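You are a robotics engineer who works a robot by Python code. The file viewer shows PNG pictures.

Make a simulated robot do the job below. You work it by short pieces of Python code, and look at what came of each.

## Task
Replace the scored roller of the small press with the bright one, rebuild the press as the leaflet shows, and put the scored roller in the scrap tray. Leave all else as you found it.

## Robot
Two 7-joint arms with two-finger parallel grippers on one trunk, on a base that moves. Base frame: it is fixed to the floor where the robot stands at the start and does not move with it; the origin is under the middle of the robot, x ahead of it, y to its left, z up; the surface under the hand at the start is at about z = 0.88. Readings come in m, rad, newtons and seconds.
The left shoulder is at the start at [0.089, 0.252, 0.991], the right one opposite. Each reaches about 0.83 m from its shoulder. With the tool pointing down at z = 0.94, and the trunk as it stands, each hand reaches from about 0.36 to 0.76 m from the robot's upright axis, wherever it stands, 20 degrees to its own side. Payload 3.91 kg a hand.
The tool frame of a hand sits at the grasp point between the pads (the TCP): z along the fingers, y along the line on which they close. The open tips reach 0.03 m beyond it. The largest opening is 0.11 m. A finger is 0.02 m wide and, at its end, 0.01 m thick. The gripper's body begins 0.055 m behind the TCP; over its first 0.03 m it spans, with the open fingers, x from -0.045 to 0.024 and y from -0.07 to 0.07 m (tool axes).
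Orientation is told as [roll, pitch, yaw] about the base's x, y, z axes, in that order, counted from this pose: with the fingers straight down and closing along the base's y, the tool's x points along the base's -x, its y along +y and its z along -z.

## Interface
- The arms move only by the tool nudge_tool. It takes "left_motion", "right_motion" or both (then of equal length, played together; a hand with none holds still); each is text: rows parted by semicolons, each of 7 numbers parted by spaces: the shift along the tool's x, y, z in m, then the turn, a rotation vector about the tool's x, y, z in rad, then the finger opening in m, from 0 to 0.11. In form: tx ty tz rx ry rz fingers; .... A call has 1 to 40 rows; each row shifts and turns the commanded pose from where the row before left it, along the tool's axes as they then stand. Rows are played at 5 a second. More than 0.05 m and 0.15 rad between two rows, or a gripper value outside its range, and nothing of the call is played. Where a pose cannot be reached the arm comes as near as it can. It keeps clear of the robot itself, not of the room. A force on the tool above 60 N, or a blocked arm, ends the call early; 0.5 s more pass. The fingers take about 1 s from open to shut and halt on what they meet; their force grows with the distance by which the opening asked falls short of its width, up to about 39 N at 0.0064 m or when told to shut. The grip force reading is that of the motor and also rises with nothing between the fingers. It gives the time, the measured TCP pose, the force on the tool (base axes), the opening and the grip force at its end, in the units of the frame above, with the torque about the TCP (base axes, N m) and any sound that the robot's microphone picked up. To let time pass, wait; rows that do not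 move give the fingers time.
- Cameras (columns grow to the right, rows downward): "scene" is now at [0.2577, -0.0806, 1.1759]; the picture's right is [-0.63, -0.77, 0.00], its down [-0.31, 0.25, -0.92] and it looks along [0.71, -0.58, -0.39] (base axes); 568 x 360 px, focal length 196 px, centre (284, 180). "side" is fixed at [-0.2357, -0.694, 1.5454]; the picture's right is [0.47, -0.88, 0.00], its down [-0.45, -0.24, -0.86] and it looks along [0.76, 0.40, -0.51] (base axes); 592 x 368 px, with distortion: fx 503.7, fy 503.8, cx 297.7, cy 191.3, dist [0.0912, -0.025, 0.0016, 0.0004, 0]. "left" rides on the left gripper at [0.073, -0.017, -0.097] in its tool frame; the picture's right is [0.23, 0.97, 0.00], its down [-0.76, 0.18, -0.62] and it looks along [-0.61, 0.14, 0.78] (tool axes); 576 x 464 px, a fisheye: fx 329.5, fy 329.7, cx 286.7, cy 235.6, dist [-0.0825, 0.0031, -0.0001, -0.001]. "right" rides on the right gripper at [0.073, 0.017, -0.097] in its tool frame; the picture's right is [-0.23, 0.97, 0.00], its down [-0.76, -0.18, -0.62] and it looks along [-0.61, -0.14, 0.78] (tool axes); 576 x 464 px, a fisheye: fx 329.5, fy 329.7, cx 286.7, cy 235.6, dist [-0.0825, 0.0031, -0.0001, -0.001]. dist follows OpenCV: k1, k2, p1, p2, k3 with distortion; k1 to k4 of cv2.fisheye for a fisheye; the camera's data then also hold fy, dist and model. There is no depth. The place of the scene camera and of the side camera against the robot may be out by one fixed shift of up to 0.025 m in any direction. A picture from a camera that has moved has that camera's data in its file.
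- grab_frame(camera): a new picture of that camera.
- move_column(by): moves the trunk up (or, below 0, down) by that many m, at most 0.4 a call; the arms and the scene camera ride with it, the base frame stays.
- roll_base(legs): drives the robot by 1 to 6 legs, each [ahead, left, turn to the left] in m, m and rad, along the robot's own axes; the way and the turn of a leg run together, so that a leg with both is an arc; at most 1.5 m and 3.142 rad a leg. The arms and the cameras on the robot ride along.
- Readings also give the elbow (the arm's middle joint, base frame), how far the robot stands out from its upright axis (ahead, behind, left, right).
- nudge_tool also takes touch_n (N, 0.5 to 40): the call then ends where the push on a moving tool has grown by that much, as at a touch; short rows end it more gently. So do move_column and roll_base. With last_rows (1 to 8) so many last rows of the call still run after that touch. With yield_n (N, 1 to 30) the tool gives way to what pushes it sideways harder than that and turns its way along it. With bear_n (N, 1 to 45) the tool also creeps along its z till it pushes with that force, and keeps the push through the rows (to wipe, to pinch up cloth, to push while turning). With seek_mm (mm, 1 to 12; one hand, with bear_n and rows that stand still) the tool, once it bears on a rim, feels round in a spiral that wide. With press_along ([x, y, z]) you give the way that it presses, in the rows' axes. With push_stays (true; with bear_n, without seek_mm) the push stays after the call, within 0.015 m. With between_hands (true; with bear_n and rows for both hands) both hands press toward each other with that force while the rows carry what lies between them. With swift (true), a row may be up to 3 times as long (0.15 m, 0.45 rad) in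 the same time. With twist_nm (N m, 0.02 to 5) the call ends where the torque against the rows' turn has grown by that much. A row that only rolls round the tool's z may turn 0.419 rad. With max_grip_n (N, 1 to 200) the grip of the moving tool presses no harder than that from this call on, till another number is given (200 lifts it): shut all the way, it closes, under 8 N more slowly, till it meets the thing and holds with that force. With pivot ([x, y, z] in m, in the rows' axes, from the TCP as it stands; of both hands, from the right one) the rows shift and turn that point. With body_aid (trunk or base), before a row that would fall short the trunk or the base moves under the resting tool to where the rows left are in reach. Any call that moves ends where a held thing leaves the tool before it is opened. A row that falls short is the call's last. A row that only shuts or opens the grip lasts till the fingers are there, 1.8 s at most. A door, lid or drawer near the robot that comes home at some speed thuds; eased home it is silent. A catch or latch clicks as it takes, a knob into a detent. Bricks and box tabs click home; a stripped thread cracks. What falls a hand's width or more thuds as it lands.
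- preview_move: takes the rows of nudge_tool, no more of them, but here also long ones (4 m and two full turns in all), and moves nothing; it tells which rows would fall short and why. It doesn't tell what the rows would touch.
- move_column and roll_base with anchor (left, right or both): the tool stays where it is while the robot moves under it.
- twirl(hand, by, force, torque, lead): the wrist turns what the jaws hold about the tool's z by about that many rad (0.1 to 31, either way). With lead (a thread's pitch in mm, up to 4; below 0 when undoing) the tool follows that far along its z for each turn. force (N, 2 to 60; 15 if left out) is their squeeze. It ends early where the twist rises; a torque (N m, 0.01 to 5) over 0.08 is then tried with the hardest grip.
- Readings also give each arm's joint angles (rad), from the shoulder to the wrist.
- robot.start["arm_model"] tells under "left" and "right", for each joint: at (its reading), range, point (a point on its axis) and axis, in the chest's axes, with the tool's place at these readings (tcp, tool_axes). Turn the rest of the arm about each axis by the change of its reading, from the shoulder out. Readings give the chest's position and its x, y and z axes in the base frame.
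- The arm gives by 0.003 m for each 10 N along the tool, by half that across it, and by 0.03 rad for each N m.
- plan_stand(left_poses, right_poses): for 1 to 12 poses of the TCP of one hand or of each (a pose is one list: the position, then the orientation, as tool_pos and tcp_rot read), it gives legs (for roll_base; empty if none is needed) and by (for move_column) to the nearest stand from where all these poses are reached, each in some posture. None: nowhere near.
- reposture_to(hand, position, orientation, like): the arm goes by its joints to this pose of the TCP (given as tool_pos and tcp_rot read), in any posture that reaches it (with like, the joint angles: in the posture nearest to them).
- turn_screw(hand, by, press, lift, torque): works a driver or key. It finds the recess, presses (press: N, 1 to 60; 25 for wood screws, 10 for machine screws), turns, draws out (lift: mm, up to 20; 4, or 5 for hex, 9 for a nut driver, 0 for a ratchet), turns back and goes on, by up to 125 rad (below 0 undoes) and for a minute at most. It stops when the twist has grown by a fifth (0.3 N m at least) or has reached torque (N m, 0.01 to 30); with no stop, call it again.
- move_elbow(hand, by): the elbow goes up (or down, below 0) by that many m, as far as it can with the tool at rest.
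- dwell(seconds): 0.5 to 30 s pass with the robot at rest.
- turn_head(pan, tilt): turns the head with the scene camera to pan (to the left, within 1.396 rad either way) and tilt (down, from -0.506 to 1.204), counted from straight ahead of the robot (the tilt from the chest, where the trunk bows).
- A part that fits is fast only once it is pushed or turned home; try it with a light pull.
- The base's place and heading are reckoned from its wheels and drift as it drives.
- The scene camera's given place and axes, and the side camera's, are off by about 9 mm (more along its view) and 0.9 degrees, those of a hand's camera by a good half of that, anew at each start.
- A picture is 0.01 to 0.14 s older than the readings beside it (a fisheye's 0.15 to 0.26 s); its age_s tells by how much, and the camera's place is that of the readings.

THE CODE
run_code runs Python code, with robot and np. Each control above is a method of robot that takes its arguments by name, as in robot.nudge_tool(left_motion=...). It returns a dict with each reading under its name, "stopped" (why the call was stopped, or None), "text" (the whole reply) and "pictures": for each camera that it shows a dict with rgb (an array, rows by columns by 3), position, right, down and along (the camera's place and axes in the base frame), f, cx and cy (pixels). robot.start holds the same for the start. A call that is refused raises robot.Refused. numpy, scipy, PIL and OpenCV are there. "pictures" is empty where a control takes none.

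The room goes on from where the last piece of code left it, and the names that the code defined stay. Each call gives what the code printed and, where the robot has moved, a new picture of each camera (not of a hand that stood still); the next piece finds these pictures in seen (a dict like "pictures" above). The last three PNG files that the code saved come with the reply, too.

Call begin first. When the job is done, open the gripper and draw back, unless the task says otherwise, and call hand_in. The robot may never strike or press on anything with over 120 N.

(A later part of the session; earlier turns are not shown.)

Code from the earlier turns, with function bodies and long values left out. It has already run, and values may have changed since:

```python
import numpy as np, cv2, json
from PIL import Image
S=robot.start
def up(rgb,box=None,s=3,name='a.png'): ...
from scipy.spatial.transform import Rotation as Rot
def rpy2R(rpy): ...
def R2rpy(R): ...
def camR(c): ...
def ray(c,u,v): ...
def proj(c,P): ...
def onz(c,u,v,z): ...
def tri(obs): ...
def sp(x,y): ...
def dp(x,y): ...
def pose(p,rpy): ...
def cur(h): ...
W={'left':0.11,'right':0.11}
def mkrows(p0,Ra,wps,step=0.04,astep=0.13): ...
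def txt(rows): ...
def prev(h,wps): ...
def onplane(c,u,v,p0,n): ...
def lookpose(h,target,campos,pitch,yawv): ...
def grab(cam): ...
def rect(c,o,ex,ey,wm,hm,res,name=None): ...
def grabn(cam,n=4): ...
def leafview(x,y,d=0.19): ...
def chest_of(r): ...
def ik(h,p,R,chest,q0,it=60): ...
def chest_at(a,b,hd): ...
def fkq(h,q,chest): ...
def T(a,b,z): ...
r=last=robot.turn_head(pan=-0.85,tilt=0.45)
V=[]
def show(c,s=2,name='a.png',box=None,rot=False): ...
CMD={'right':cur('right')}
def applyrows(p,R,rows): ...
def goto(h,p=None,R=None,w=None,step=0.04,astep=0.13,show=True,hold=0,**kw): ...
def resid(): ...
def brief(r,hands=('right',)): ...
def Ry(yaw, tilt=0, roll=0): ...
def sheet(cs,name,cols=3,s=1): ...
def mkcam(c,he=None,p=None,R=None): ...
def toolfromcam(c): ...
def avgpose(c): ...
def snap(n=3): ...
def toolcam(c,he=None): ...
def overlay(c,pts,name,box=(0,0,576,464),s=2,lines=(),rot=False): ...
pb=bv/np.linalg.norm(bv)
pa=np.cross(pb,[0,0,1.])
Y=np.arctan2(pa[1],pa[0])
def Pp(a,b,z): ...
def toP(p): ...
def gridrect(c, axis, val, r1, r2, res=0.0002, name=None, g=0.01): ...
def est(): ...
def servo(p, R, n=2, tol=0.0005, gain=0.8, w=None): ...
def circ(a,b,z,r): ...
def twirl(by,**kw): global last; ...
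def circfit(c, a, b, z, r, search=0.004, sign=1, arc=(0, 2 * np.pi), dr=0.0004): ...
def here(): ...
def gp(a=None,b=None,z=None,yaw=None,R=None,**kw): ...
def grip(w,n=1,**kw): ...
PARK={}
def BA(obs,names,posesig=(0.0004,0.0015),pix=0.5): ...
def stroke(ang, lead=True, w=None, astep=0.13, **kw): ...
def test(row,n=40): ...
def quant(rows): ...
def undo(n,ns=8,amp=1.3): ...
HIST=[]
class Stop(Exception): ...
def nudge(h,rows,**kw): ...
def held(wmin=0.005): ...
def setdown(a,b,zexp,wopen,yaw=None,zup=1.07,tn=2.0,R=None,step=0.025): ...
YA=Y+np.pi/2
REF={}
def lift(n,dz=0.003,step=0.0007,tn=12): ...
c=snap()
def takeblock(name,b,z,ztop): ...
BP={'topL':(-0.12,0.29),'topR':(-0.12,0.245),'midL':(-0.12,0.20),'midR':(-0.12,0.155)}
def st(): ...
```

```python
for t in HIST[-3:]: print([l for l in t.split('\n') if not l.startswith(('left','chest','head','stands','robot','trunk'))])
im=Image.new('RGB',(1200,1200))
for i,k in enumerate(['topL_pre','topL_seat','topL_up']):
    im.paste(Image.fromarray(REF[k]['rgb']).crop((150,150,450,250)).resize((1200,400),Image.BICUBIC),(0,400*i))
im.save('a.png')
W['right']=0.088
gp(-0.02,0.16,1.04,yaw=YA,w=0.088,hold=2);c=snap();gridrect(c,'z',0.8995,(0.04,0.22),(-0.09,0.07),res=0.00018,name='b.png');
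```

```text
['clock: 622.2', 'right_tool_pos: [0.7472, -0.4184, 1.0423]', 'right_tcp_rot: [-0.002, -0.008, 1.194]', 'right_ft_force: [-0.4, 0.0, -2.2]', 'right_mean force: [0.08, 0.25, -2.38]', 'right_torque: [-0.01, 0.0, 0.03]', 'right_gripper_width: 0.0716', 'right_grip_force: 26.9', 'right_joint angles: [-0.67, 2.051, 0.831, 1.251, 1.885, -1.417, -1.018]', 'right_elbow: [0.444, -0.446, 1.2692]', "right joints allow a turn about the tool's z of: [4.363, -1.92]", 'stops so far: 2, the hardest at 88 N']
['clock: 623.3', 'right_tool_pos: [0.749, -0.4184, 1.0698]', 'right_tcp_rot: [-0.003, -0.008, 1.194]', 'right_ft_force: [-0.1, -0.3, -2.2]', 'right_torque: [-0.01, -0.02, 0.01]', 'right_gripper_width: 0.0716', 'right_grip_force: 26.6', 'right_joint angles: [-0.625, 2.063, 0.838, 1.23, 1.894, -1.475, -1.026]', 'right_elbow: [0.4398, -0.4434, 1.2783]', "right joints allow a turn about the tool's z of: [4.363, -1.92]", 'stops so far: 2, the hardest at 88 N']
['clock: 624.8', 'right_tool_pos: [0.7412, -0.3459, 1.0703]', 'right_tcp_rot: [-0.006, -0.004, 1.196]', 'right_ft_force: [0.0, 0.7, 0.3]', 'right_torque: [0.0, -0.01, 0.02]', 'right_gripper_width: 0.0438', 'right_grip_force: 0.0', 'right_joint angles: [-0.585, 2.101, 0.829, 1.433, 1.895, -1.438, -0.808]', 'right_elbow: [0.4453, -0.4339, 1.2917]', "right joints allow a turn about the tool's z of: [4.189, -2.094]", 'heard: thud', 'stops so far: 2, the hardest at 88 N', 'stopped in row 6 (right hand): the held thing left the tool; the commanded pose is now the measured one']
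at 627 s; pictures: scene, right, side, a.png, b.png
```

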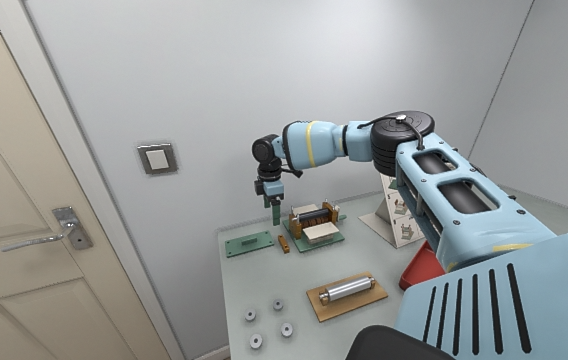

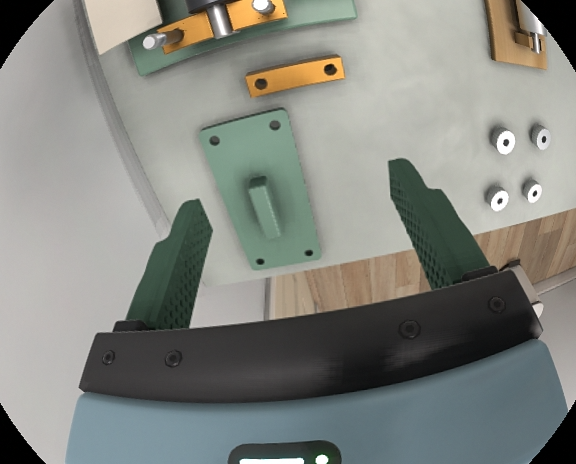

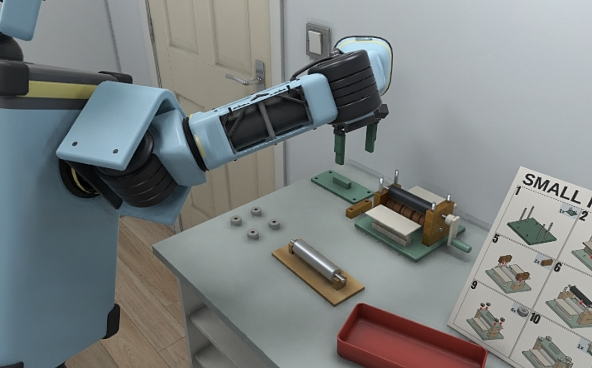

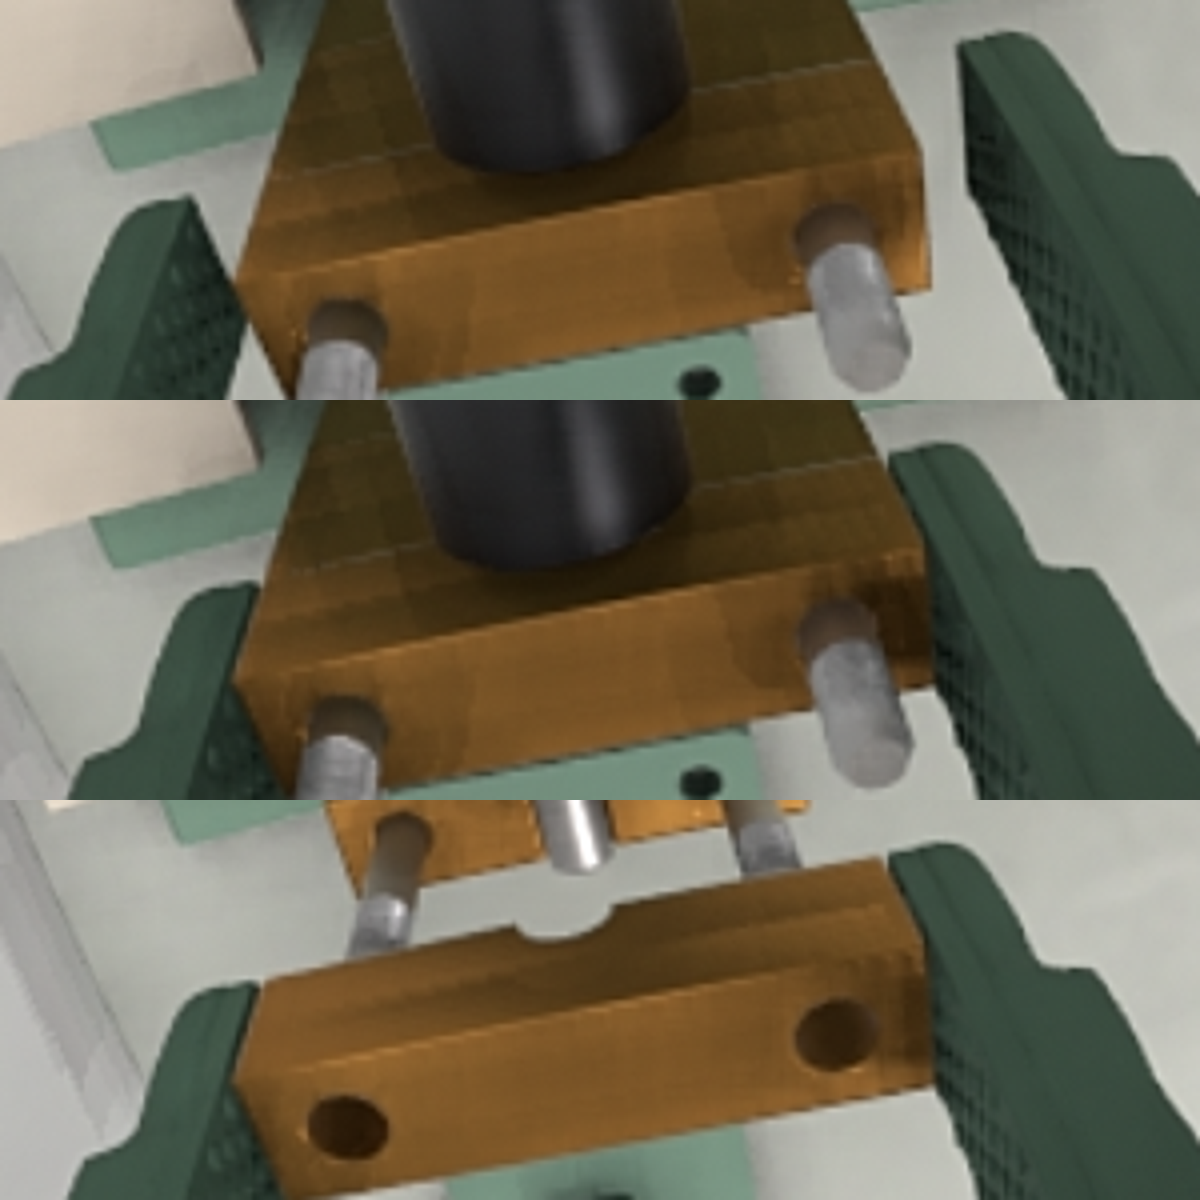

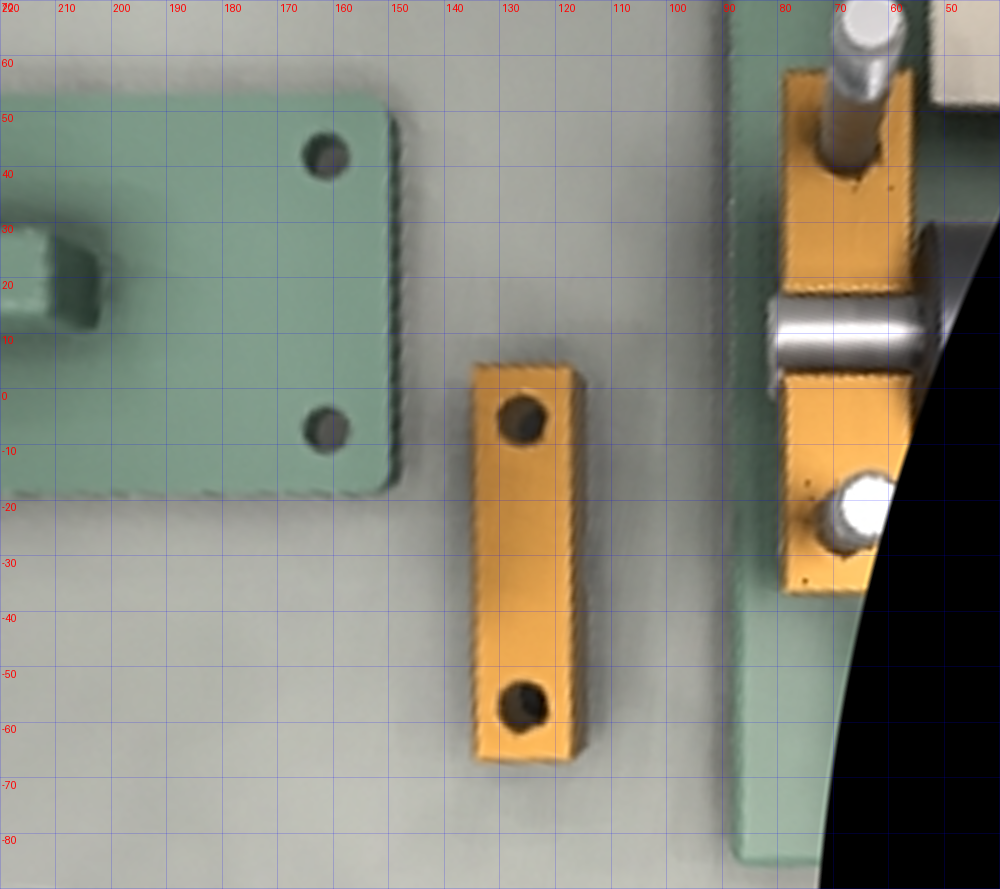

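```python
h1,_=circfit(c,-0.0055,0.126,0.8995,0.0046);h2,_=circfit(c,-0.057,0.126,0.8995,0.0046);print(h1,h2)
ctr=(h1+h2)/2;dyaw=np.arctan2(*(h1-h2)[::-1]);print(ctr,dyaw)
def smooth(p=None,R=None,v=0.012,av=0.08,w=None,hold=1,**kw):
    # eased straight move; v, av: top step per row
    p0,Ra=CMD['right'];p=p0 if p is None else np.array(p);R=Ra if R is None else R;w=W['right'] if w is None else w
    rv=Rot.from_matrix(Ra.T@R).as_rotvec()
    n=int(np.ceil(max(np.linalg.norm(p-p0)/v,np.linalg.norm(rv)/av,1)))+3
    wt=np.minimum(1,np.minimum(np.arange(1,n+1),np.arange(n,0,-1))/4.);s=np.cumsum(wt)/wt.sum()
    rows=mkrows(p0,Ra,[(p0+(p-p0)*k,Ra@Rot.from_rotvec(rv*k).as_matrix(),w) for k in s],0.049,0.149)+[[0]*6+[w]]*hold
    while rows:
        r=nudge('right',rows[:40],**kw);rows=rows[40:]
        if r['stopped']:break
    return r
Rl=Ry(YA+dyaw,-0.45);G=Pp(ctr[0],ctr[1],0.8930)-0.0235*Rl[:,2];print(toP(G))
prev('right',[(G+[0,0,0.08],Rl),(G,Rl),(G-0.09*pa+[0,0,0.01],Rl),(G-0.09*pa+0.164*pb,Rl)])
smooth(G-0.09*Rl[:,2],Rl,v=0.025);servo(G-0.03*Rl[:,2],Rl,n=1)
smooth(G,v=0.004,touch_n=4);st();c=snap()
```

```text
[-0.0056  0.1261] [-0.0572  0.1259]
[-0.0314  0.126 ] 0.0038759495826871737
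[-0.0314  0.1362  0.9142]
right hand would fall short: row 6 (row 6: joint 1, 2 at its end (1 is at the shoulder); short by 0.006 m and 0.0 rad; another posture of the arm reaches the last pose; with body_aid the robot looks for a place from which the rows are in reach)
servo err mm (a,b,z) [-0.5 -0.8  0.4] [-0.1  0.6  4.6]
t=633.6 P=[-31.4 135.9 913. ] rpy=[0.    0.451 1.577] F=[ 0.2  0.3 -0.3] T=[-0.04 -0.01 -0.01] w=0.0884 gf=0.0
at 634 s; pictures: scene, right, side
```

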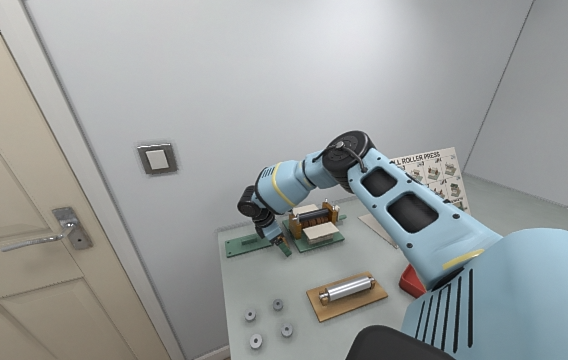

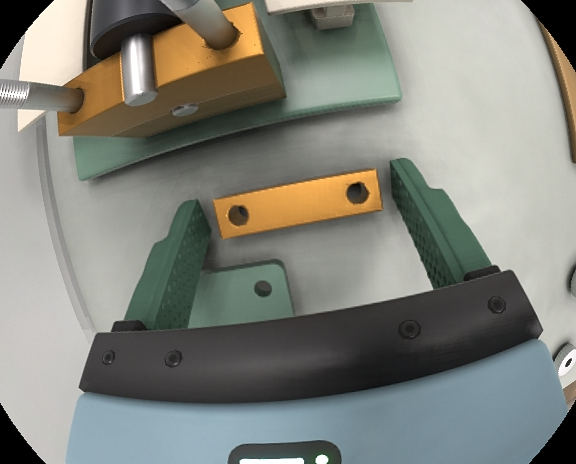

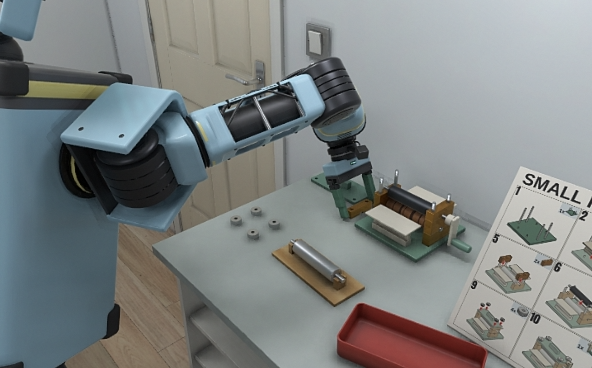

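```python
grip(0.0,max_grip_n=200);st()
g0=CMD['right'][0].copy()
smooth(g0+[0,0,0.012],v=0.004);held();st()
BP={'topL':(-0.12,0.20),'topR':(-0.12,0.29),'midL':(-0.12,0.245),'midR':(-0.12,0.155)}
Rl=Ry(YA,-0.45);G2=Pp(*BP['topL'],0.8930)-0.0235*Rl[:,2]
smooth(g0+[0,0,0.012]-0.088*pa);held();smooth(G2+[0,0,0.012],Rl);held()
goto('right',G2-[0,0,0.005],step=0.0007,touch_n=3,show=False);st()
grip(0.088);smooth(G2-0.06*Rl[:,2]);smooth(Pp(-0.12,0.20,1.0),Ry(YA),v=0.02,hold=2);c=snap()
print(circfit(c,-0.094,0.2,0.8995,0.0046),circfit(c,-0.146,0.2,0.8995,0.0046))
```

```text
t=635.1 P=[-31.4 136.1 913. ] rpy=[-0.002  0.451  1.577] F=[-0.1  0.2  0.1] T=[0.03 0.03 0.  ] w=0.0715 gf=38.9
t=636.8 P=[-31.1 136.2 926. ] rpy=[0.001 0.45  1.578] F=[-0.   0.1 -2.4] T=[ 0.02 -0.03 -0.02] w=0.0715 gf=39.0
t=646.8 P=[-120.3  211.7  913.5] rpy=[0.    0.451 1.568] F=[ 0.1 -0.5 -0.1] T=[-0.03 -0.06 -0.02] w=0.0715 gf=38.9 stopped in row 21 (rig..touch
(array([-0.0952,  0.1993]), np.float32(4.6482315)) (array([-0.1469,  0.1996]), np.float32(5.248327))
at 652 s; pictures: scene, right, side
```

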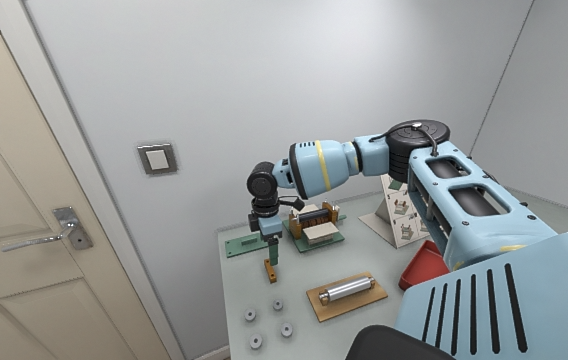

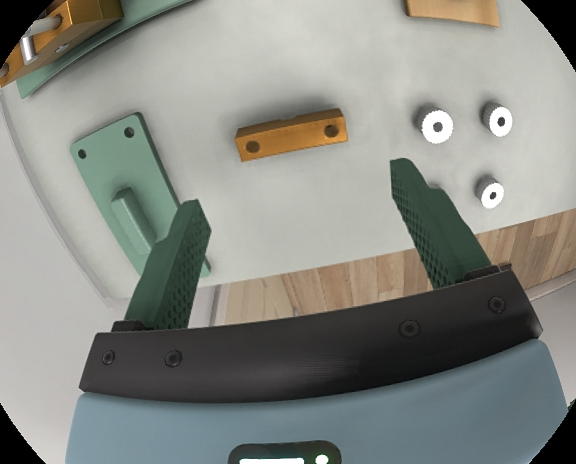

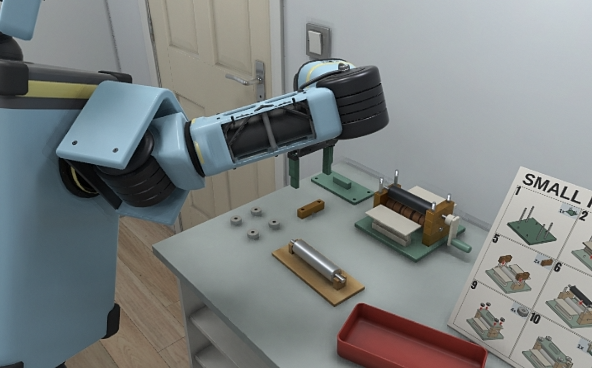

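```python
def takeblock(name,b,z,ztop):
    smooth(Pp(here()[0],here()[1],1.06),v=0.03,w=0.088);smooth(Pp(0,b,1.06),Ry(YA),v=0.03);servo(Pp(0,b,z+0.03),Ry(YA),n=1)
    gp(z=z,step=0.005,touch_n=5,hold=1)
    if last['stopped']:st();raise Stop('touch')
    servo(Pp(0,b,z),Ry(YA),n=2);REF[name+'_pre']=snap()
    grip(0.0,max_grip_n=200);st();REF[name+'_seat']=snap()
    while here()[2]<ztop:
        gp(z=min(ztop+1e-4,here()[2]+0.012),step=0.0012,touch_n=10,hold=2);st();held()
        if last['stopped']:raise Stop('touch')
    REF[name+'_up']=snap()
def via(*pts,R=None,v=0.012):
    for q in pts: smooth(Pp(*q),R,v=v,hold=0);held()
def touchdown(a,b,zexp,wopen,R=None,tn=3):
    R=CMD['right'][1] if R is None else R
    smooth(Pp(a,b,zexp+0.006),R,v=0.008);held();servo(Pp(a,b,zexp+0.006),R,n=1)
    gp(z=zexp-0.006,step=0.0007,touch_n=tn);st()
    if not last['stopped']: raise Stop('NO TOUCH')
    pe=est();grip(wopen);return pe
takeblock('topR',-0.07,0.9885,1.04)
via((-0.15,-0.07,1.042),(-0.15,-0.04,0.955),(-0.15,0.22,0.955),(*BP['topR'],0.945))
PARK['topR']=touchdown(*BP['topR'],0.9125,0.088,Ry(YA));smooth(Pp(*BP['topR'],1.0),v=0.02)
```

```text
servo err mm (a,b,z) [ 1.1  0.1 -1.9] [ 1.  -1.4  2.8]
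servo err mm (a,b,z) [0.4 0.3 0.2] [-3.2  0.4 -2.9]
t=663.9 P=[  0.7 -70.  989.5] rpy=[0.005 0.002 1.567] F=[-0.7  0.   0.2] T=[-0.03 -0.02  0.02] w=0.0713 gf=39.5
t=666.5 P=[  0.6 -69.  999.5] rpy=[0.007 0.002 1.567] F=[-0.4  0.2 -1.5] T=[0.03 0.03 0.  ] w=0.0713 gf=38.6
t=669.1 P=[  -0.2  -69.3 1012.3] rpy=[ 0.01  -0.001  1.57 ] F=[-3.3  1.2 -2.7] T=[0.06 0.08 0.01] w=0.0713 gf=38.8
t=671.7 P=[  -0.1  -70.2 1023.5] rpy=[0.006 0.001 1.566] F=[-0.2 -0.  -2.4] T=[0.   0.02 0.  ] w=0.0713 gf=39.2
t=674.3 P=[   2.6  -69.5 1036.8] rpy=[0.006 0.001 1.566] F=[-0.1  0.1 -1.8] T=[-0.01 -0.02  0.02] w=0.0713 gf=39.0
t=675.5 P=[   0.5  -69.5 1040.5] rpy=[0.006 0.001 1.566] F=[ 0.7  0.8 -1.3] T=[0.04 0.03 0.  ] w=0.0713 gf=39.1
servo err mm (a,b,z) [ 0.2  1.7 -0.7] [ 1.3  5.2 -4. ]
t=695.9 P=[-118.9  290.6  910.9] rpy=[-0.002 -0.001  1.573] F=[ 0.  -0.3 -2.6] T=[ 0.01 -0.05 -0.01] w=0.0713 gf=39.4 stopped in row 15 (rig..touch
at 699 s; pictures: scene, right, side
```

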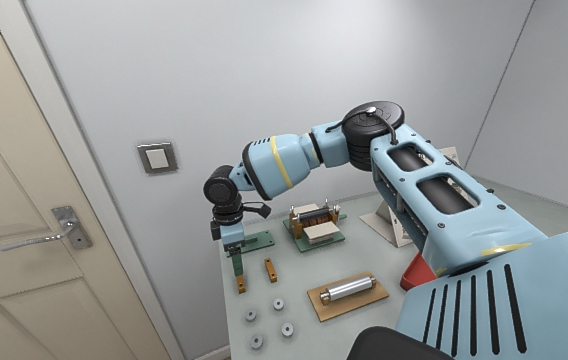

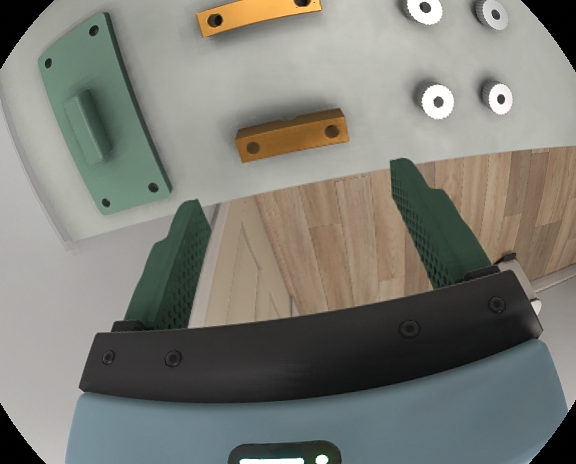

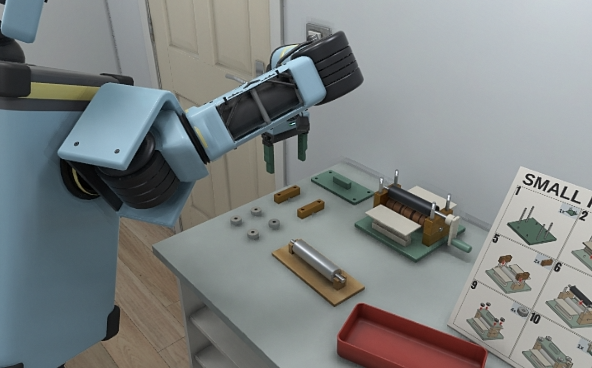

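```python
smooth(Pp(-0.1,0.25,1.06),v=0.03,w=0.05);smooth(Pp(0,-0.012,1.06),Ry(YA),v=0.03,hold=2)
c=snap();REF['upper_before']=c;gridrect(c,'z',0.9565,(-0.16,0.1),(-0.06,0.06),res=0.0002,name='a.png')
servo(Pp(0,-0.012,1.0),Ry(YA),n=1);gp(z=0.9735,step=0.004,touch_n=5,hold=1);st()
servo(Pp(0,-0.012,0.9735),Ry(YA),n=1);REF['upper_pre']=snap()
grip(0.0,max_grip_n=200);st();REF['upper_seat']=snap()
for i in range(3):
    gp(z=here()[2]+0.004,step=0.001,touch_n=15,hold=2);st()
    if last['stopped']:break
c=snap()
```

```text
servo err mm (a,b,z) [ 0.3 -0.6 -0.3] [ 2.  -2.7  2.9]
t=706.9 P=[  2.  -11.3 972.7] rpy=[-0.002 -0.003  1.573] F=[-0.3 -0.1  0.2] T=[ 0.   -0.01  0.  ] w=0.0504 gf=0.0
servo err mm (a,b,z) [ 0.4 -1.2 -1.2] [ 2.1 -1.9  2.6]
t=709.6 P=[  1.2 -11.9 974. ] rpy=[0.003 0.005 1.566] F=[-0.9  0.6 -0.1] T=[0.05 0.04 0.04] w=0.0291 gf=38.8
t=711.1 P=[  1.3 -12.3 974.4] rpy=[0.003 0.003 1.566] F=[-1.3 -0.  -6.8] T=[-0.06  0.04 -0.03] w=0.0291 gf=38.9
t=712.5 P=[  1.7 -12.8 978.8] rpy=[0.002 0.001 1.566] F=[ 0.2  0.4 -6.8] T=[-0.08  0.    0.01] w=0.0291 gf=38.5
t=713.9 P=[  0.  -12.9 984.6] rpy=[0.002 0.001 1.566] F=[-0.1 -0.1 -7.1] T=[-0.05 -0.02  0.  ] w=0.0291 gf=38.9
at 714 s; pictures: scene, right, side, a.png
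```

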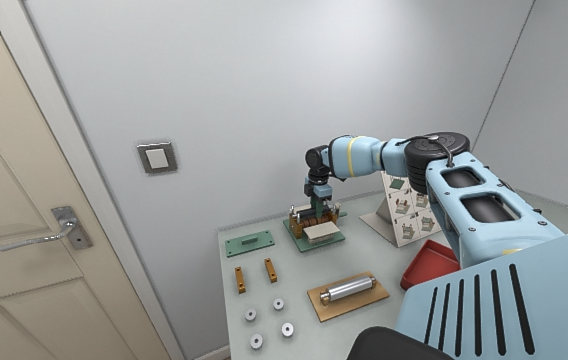

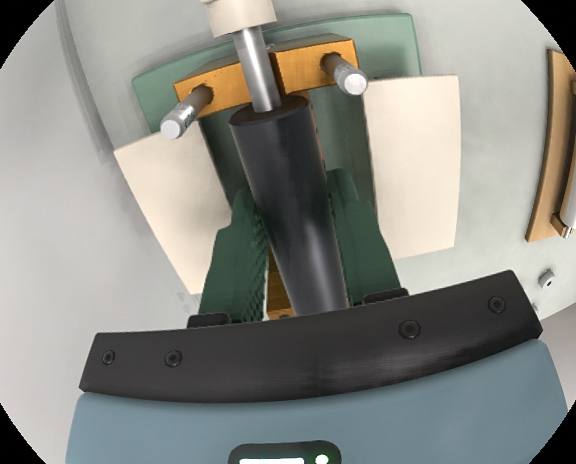

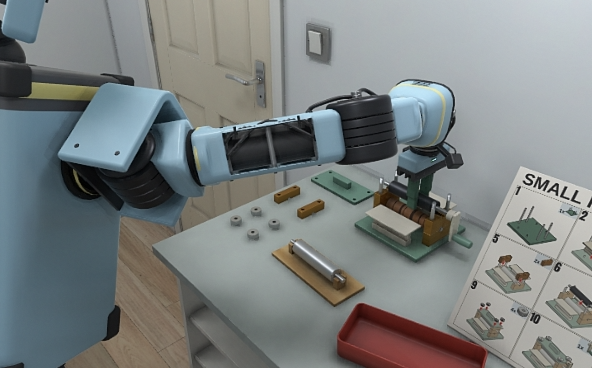

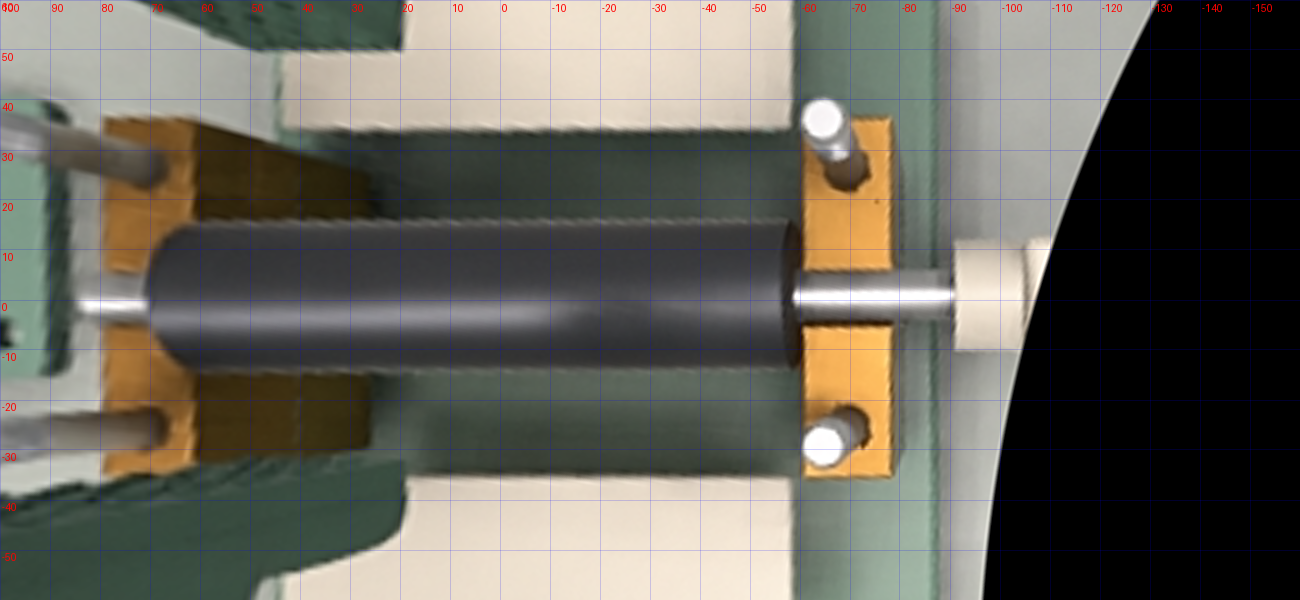

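```python
smooth(Pp(0,-0.012,1.034),v=0.005,touch_n=6);st();held()
REF['upper_up']=snap()
via((-0.067,-0.012,1.034),v=0.008)
smooth(Pp(-0.067,-0.012,0.985),v=0.005,touch_n=5);st()
if last['stopped']:raise Stop('touch')
servo(Pp(-0.067,-0.012,0.976),Ry(YA),n=2)
gp(z=0.963,step=0.0006,touch_n=6);st()
r=nudge('right',[[0]*6+[0.0]]*3);st()
c=snap()
```

```text
t=716.9 P=[   1.   -12.9 1033.6] rpy=[0.002 0.001 1.566] F=[ 0.6  0.1 -7.1] T=[-0.06 -0.    0.02] w=0.0291 gf=39.1
t=722.7 P=[-66.6 -13.  984.2] rpy=[0.002 0.001 1.566] F=[ 1.2 -0.2 -7.4] T=[-0.03  0.01  0.03] w=0.0291 gf=39.1
servo err mm (a,b,z) [ 0.2 -1.2  0.1] [-0.4  1.4  2.7]
t=728.3 P=[-66.2 -13.  969.5] rpy=[0.    0.003 1.566] F=[-0.   0.6 -4.9] T=[-0.11  0.01 -0.02] w=0.0291 gf=38.2 stopped in row 15 (rig..touch
t=729.0 P=[-65.9 -12.  970. ] rpy=[-0.002  0.003  1.566] F=[ 0.  -0.2 -5.4] T=[-0.14 -0.01  0.04] w=0.0291 gf=38.9
at 729 s; pictures: scene, right, side
```

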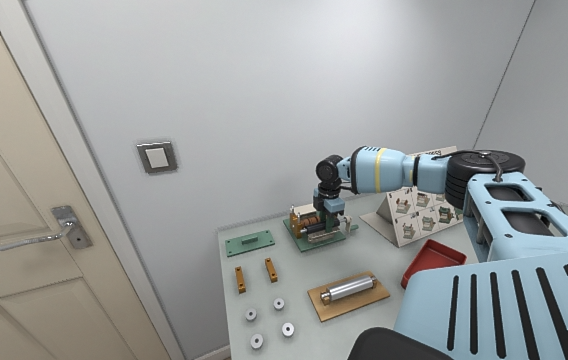

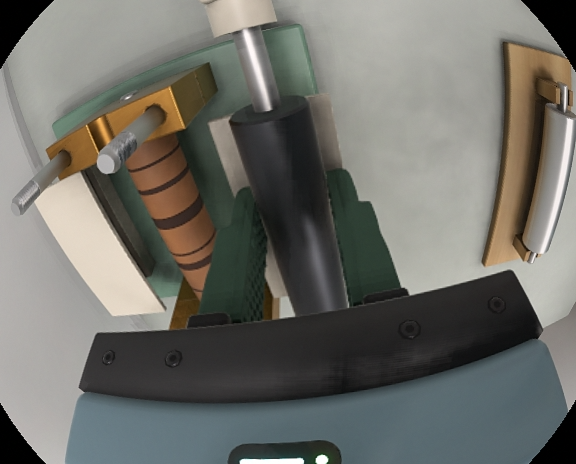

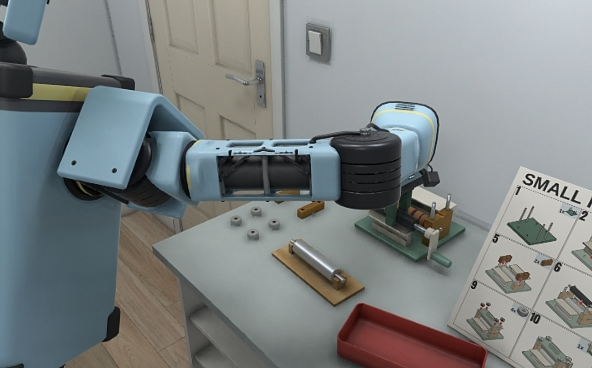

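```python
gp(z=here()[2]-0.0015,step=0.0005,hold=3);st()
grip(0.038);st();c1=snap()
last=robot.dwell(seconds=3);c2=snap()
im=Image.new('RGB',(1200,900))
for i,k in enumerate([c1,c2]): im.paste(Image.fromarray(k['rgb']).crop((180,0,380,300)).resize((600,900),Image.BICUBIC),(600*i,0))
im.save('a.png');st()
```

```text
t=730.3 P=[-65.8 -12.  970. ] rpy=[-0.002  0.003  1.566] F=[-0.1  0.2 -3.3] T=[-0.14  0.05  0.  ] w=0.0291 gf=39.2
t=732.2 P=[-65.7 -12.3 969.9] rpy=[0.    0.003 1.566] F=[0.2 0.1 0.4] T=[-0.03 -0.02 -0.03] w=0.0382 gf=0.0
t=735.2 P=[-65.6 -12.4 970. ] rpy=[0.    0.003 1.566] F=[-0.1 -0.1 -0.1] T=[-0.04  0.   -0.02] w=0.0382 gf=0.0
at 735 s; pictures: scene, right, side, a.png
```

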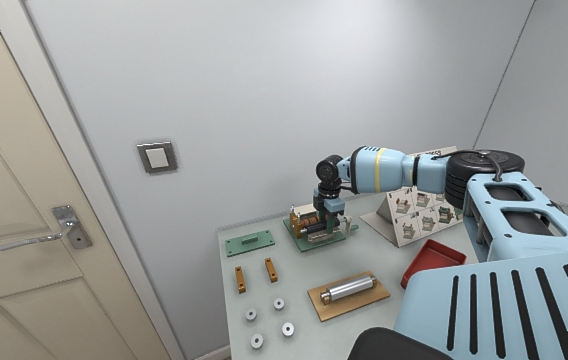

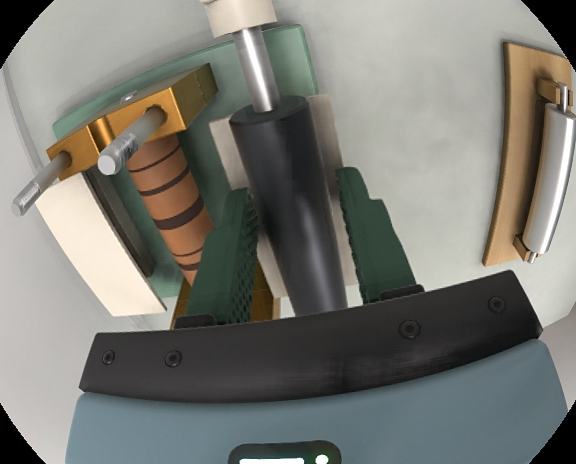

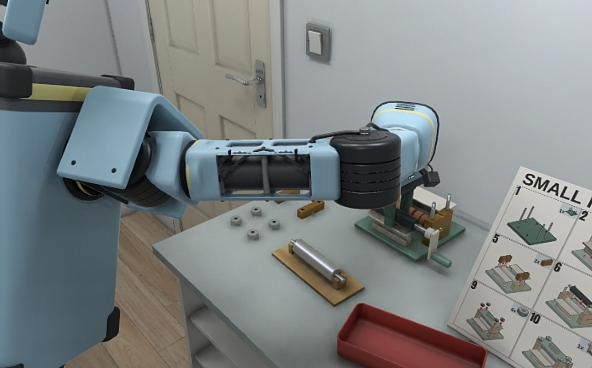

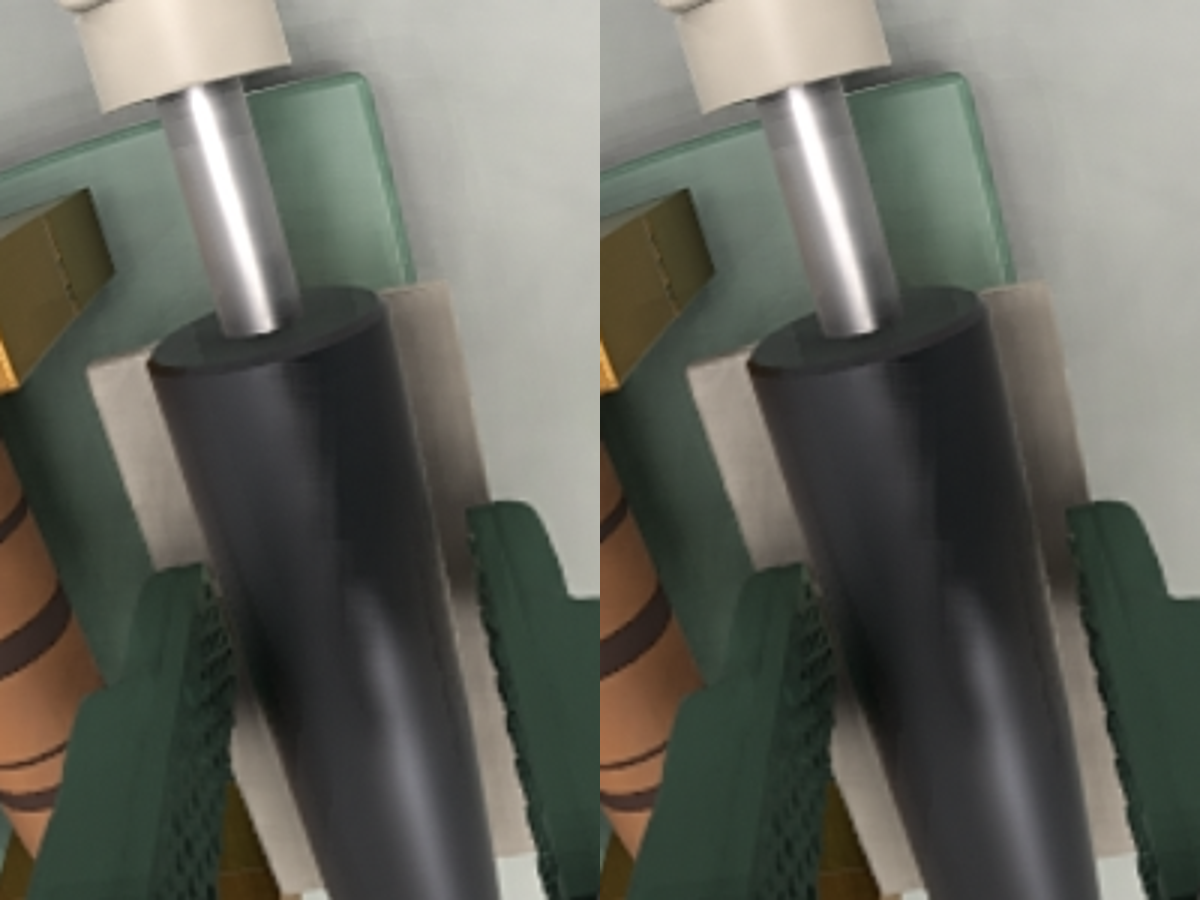

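```python
PARK['upper']=est()
grip(0.046);smooth(Pp(-0.066,-0.012,1.05),v=0.008)
def takeblock(name,b,z,ztop,w=0.088):
    smooth(Pp(here()[0],here()[1],1.06),v=0.03);smooth(Pp(0,b,1.06),Ry(YA),v=0.03,w=w);servo(Pp(0,b,z+0.045),Ry(YA),n=1)
    gp(z=z,step=0.003,touch_n=3,hold=1)
    if last['stopped']:st();raise Stop('touch')
    servo(Pp(0,b,z),Ry(YA),n=2);REF[name+'_pre']=snap()
    grip(0.0,max_grip_n=200);st();REF[name+'_seat']=snap()
    while here()[2]<ztop:
        gp(z=min(ztop+1e-4,here()[2]+0.012),step=0.0012,touch_n=10,hold=2);st();held()
        if last['stopped']:raise Stop('touch')
    REF[name+'_up']=snap()
takeblock('midL',0.073,0.963,1.046,w=0.082)
```

```text
servo err mm (a,b,z) [-0.7  0.7  1.1] [-3.7 -0.8  3.9]
servo err mm (a,b,z) [-0.2 -0.1  0.8] [ 2.6  6.9 -4.7]
t=751.1 P=[ -0.9  72.4 964. ] rpy=[ 0.003 -0.006  1.565] F=[-0.5  0.1 -0.2] T=[ 0.   -0.06  0.02] w=0.0714 gf=39.0
t=753.7 P=[  1.2  73.6 974.2] rpy=[ 0.003 -0.006  1.564] F=[-1.1  0.1 -3.1] T=[ 0.01  0.   -0.03] w=0.0714 gf=39.2
t=756.3 P=[  0.5  72.5 986.3] rpy=[ 0.003 -0.006  1.565] F=[-0.8 -0.3 -3. ] T=[ 0.   -0.01  0.03] w=0.0714 gf=38.3
t=758.9 P=[  0.7  72.2 999.3] rpy=[ 0.003 -0.006  1.564] F=[-1.5  0.  -3.4] T=[0.01 0.   0.  ] w=0.0714 gf=38.4
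t=761.5 P=[   1.2   71.4 1012.1] rpy=[ 0.003 -0.006  1.565] F=[-1.5 -0.2 -3. ] T=[0.01 0.   0.02] w=0.0714 gf=38.4
t=764.1 P=[   0.4   73.  1022.7] rpy=[ 0.003 -0.006  1.564] F=[-0.9 -0.1 -3.1] T=[0.05 0.02 0.04] w=0.0714 gf=39.1
t=766.7 P=[   1.    73.6 1034.3] rpy=[ 0.003 -0.006  1.564] F=[-0.8  0.2 -3.1] T=[-0.01  0.04 -0.01] w=0.0714 gf=38.9
t=769.3 P=[   1.5   71.9 1046.6] rpy=[ 0.003 -0.006  1.564] F=[-0.3 -0.  -3. ] T=[0.03 0.01 0.  ] w=0.0714 gf=38.5
at 769 s; pictures: scene, right, side
```

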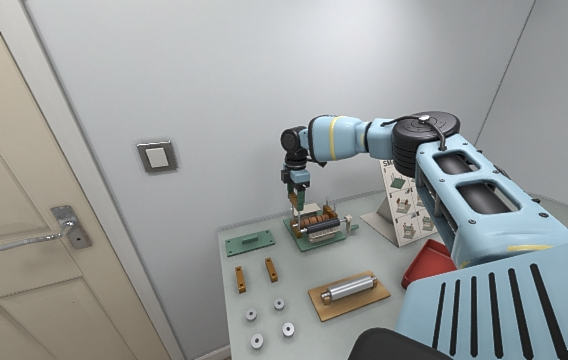

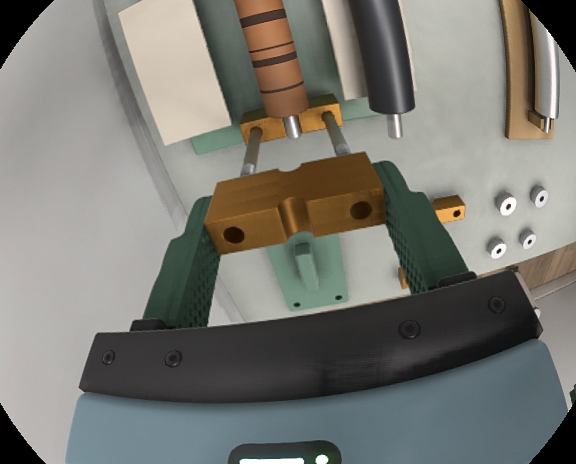

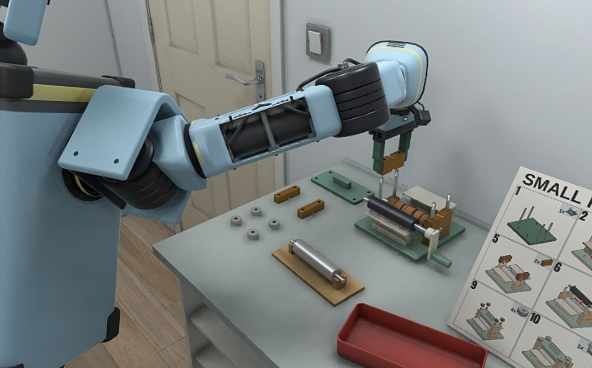

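```python
via((-0.10,0.16,1.046),(-0.12,0.19,0.965),(-0.12,0.248,0.955))
PARK['midL']=touchdown(-0.12,0.248,0.920,0.088,Ry(YA));smooth(Pp(-0.12,0.248,0.97),v=0.012)
takeblock('midR',-0.073,0.963,1.046,w=0.082)
via((-0.15,-0.06,1.047),(-0.15,-0.02,0.975),(-0.15,0.14,0.965),(-0.12,0.152,0.945))
PARK['midR']=touchdown(-0.12,0.152,0.920,0.088,Ry(YA));smooth(Pp(-0.12,0.152,0.97),v=0.012)
smooth(Pp(-0.12,0.152,1.06),v=0.03,w=0.045);smooth(Pp(0,0.0,1.05),v=0.03,hold=2)
c=snap();REF['lower_before']=c;gridrect(c,'z',0.924,(-0.11,0.11),(-0.09,0.06),res=0.0002,name='a.png');
```

```text
servo err mm (a,b,z) [ 0.2  0.4 -0.8] [-0.3  1.7  0.6]
t=783.7 P=[-119.6  248.3  919. ] rpy=[0.003 0.001 1.569] F=[-0.3  0.5 -2.2] T=[-0.01  0.04  0.02] w=0.0714 gf=38.5 stopped in row 14 (rig..touch
servo err mm (a,b,z) [-0.9 -0.5 -0.2] [ 1.   2.4 -1.4]
servo err mm (a,b,z) [-0.1  0.1  0.1] [-0.2  1.6 -1.2]
t=799.9 P=[ -0.4 -72.7 962.8] rpy=[-0.003  0.002  1.57 ] F=[-0.7  0.5 -0.2] T=[-0.   -0.1  -0.01] w=0.0715 gf=38.7
t=802.5 P=[ -0.1 -73.6 972.2] rpy=[-0.003  0.002  1.57 ] F=[-0.8  0.9 -3.5] T=[-0.01 -0.02 -0.01] w=0.0715 gf=39.1
t=805.1 P=[  0.3 -73.5 986.8] rpy=[-0.003  0.002  1.57 ] F=[-1.   0.1 -3.1] T=[-0.01 -0.01  0.03] w=0.0715 gf=39.2
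t=807.7 P=[  0.2 -73.6 998.2] rpy=[-0.003  0.002  1.57 ] F=[-0.5  0.9 -3.3] T=[ 0.02  0.02 -0.02] w=0.0715 gf=38.9
t=810.3 P=[  -0.5  -71.9 1009.8] rpy=[-0.003  0.002  1.57 ] F=[-0.5  0.7 -3.2] T=[ 0.01 -0.01 -0.02] w=0.0715 gf=39.1
t=812.9 P=[  -0.3  -73.6 1022.4] rpy=[-0.003  0.002  1.57 ] F=[-0.7  1.  -3.5] T=[0.   0.   0.02] w=0.0715 gf=39.0
t=815.5 P=[   1.2  -72.4 1033.7] rpy=[-0.003  0.002  1.57 ] F=[-0.6  0.8 -3.4] T=[-0.01  0.06  0.  ] w=0.0715 gf=38.6
t=818.1 P=[   0.7  -72.9 1045.9] rpy=[-0.003  0.002  1.57 ] F=[-0.4  0.2 -3.3] T=[-0.    0.03 -0.01] w=0.0715 gf=38.4
servo err mm (a,b,z) [-0.9  0.4 -0.2] [-3.3 -1.5 -1.3]
t=836.1 P=[-121.   149.6  917. ] rpy=[-0.003  0.002  1.57 ] F=[-0.6  0.9 -2.1] T=[0.03 0.01 0.02] w=0.0715 gf=38.6 stopped in row 15 (rig..touch
at 843 s; pictures: scene, right, side, a.png
```

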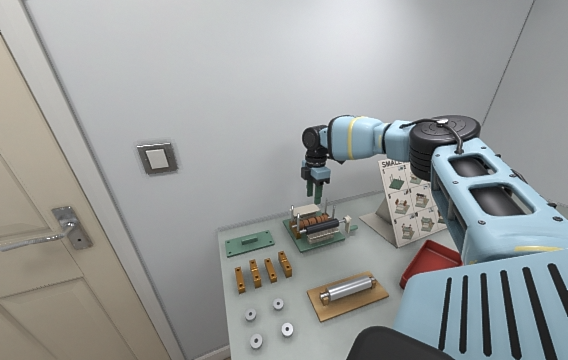

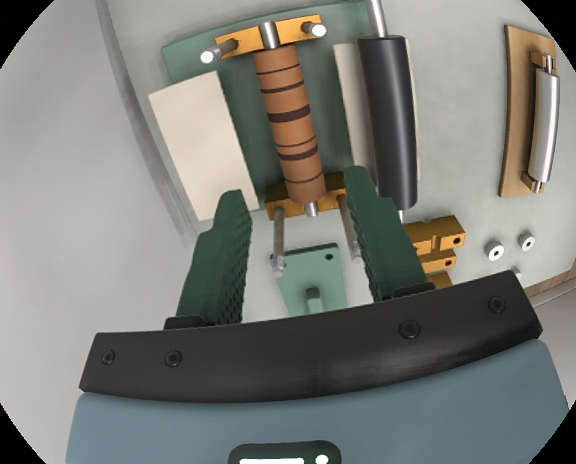

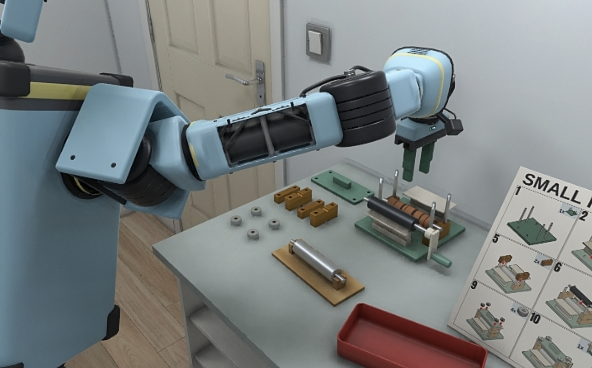

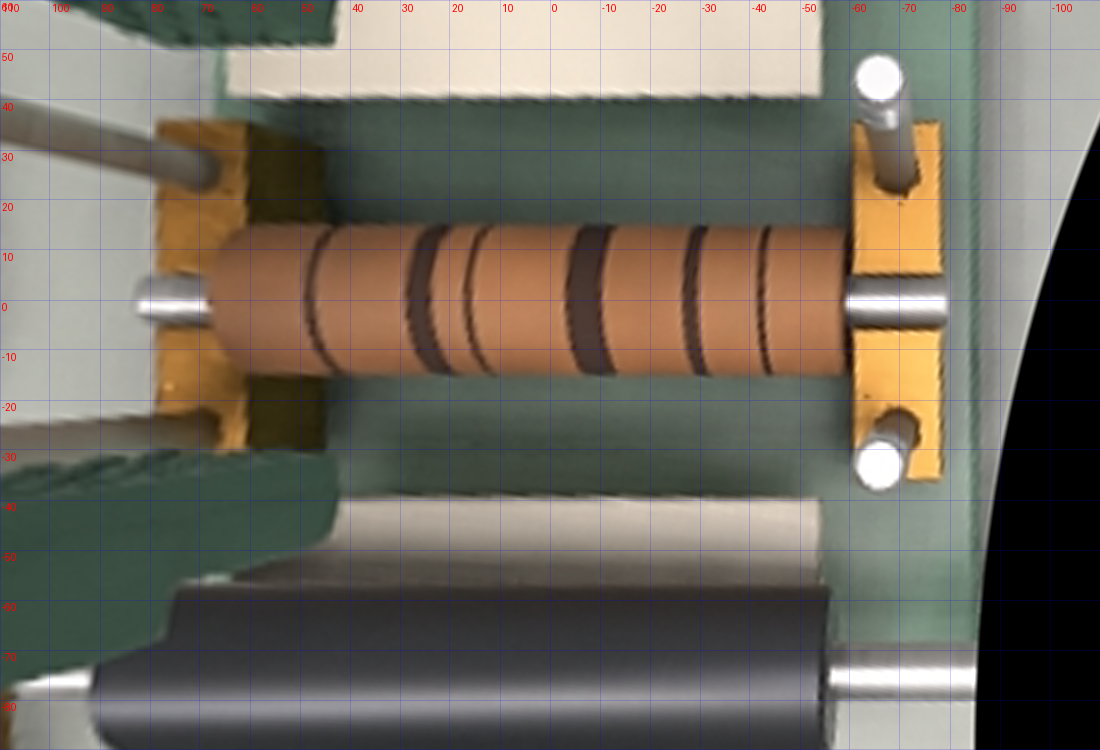

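```python
tc=toolcam(V[1])
for uv in [(452.5,184),(466,185),(147.5,241),(135,247.5)]: print(onplane(tc,*uv,np.array([0.01,0,0]),np.array([1.,0,0])))
servo(Pp(0,0,0.985),Ry(YA),n=2,w=0.038)
gp(z=0.9435,step=0.002,touch_n=3,hold=1);st()
if last['stopped']:raise Stop('touch')
servo(Pp(0,0,0.9435),Ry(YA),n=1);REF['lower_pre']=snap()
grip(0.0,max_grip_n=200);st();REF['lower_seat']=snap()
for i in range(3):
    gp(z=here()[2]+0.005,step=0.001,touch_n=15,hold=2);st()
    if last['stopped']:raise Stop('touch')
```

```text
[0.01   0.0636 0.0025]
[0.01   0.069  0.0004]
[ 0.01   -0.0628  0.0032]
[ 0.01   -0.0687  0.0004]
servo err mm (a,b,z) [ 0.   1.1 -0. ] [ 2.6 -0.8 -3.9]
t=850.1 P=[  0.3  -0.  942.8] rpy=[-0.001 -0.001  1.567] F=[ 1.1  0.8 -0.7] T=[-0.02  0.01  0.05] w=0.0382 gf=0.0
servo err mm (a,b,z) [0.  0.8 0.8] [ 1.1 -0.9 -3.8]
t=852.6 P=[ -0.1   1.4 944.5] rpy=[0.004 0.008 1.569] F=[-1.1  0.6  0.2] T=[ 0.01  0.04 -0.01] w=0.029 gf=38.7
t=854.2 P=[ -0.1   0.3 947.1] rpy=[0.003 0.005 1.565] F=[-0.1 -0.1 -6.6] T=[ 0.01  0.02 -0.02] w=0.029 gf=39.1
t=855.8 P=[  0.5   0.2 954.1] rpy=[0.003 0.005 1.565] F=[-0.1 -0.  -6.7] T=[ 0.02 -0.    0.  ] w=0.029 gf=39.2
t=857.4 P=[  0.1  -0.3 958.8] rpy=[0.003 0.005 1.565] F=[ 0.2 -0.4 -6.5] T=[-0.01 -0.    0.02] w=0.029 gf=39.3
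at 857 s; pictures: scene, right, side
```

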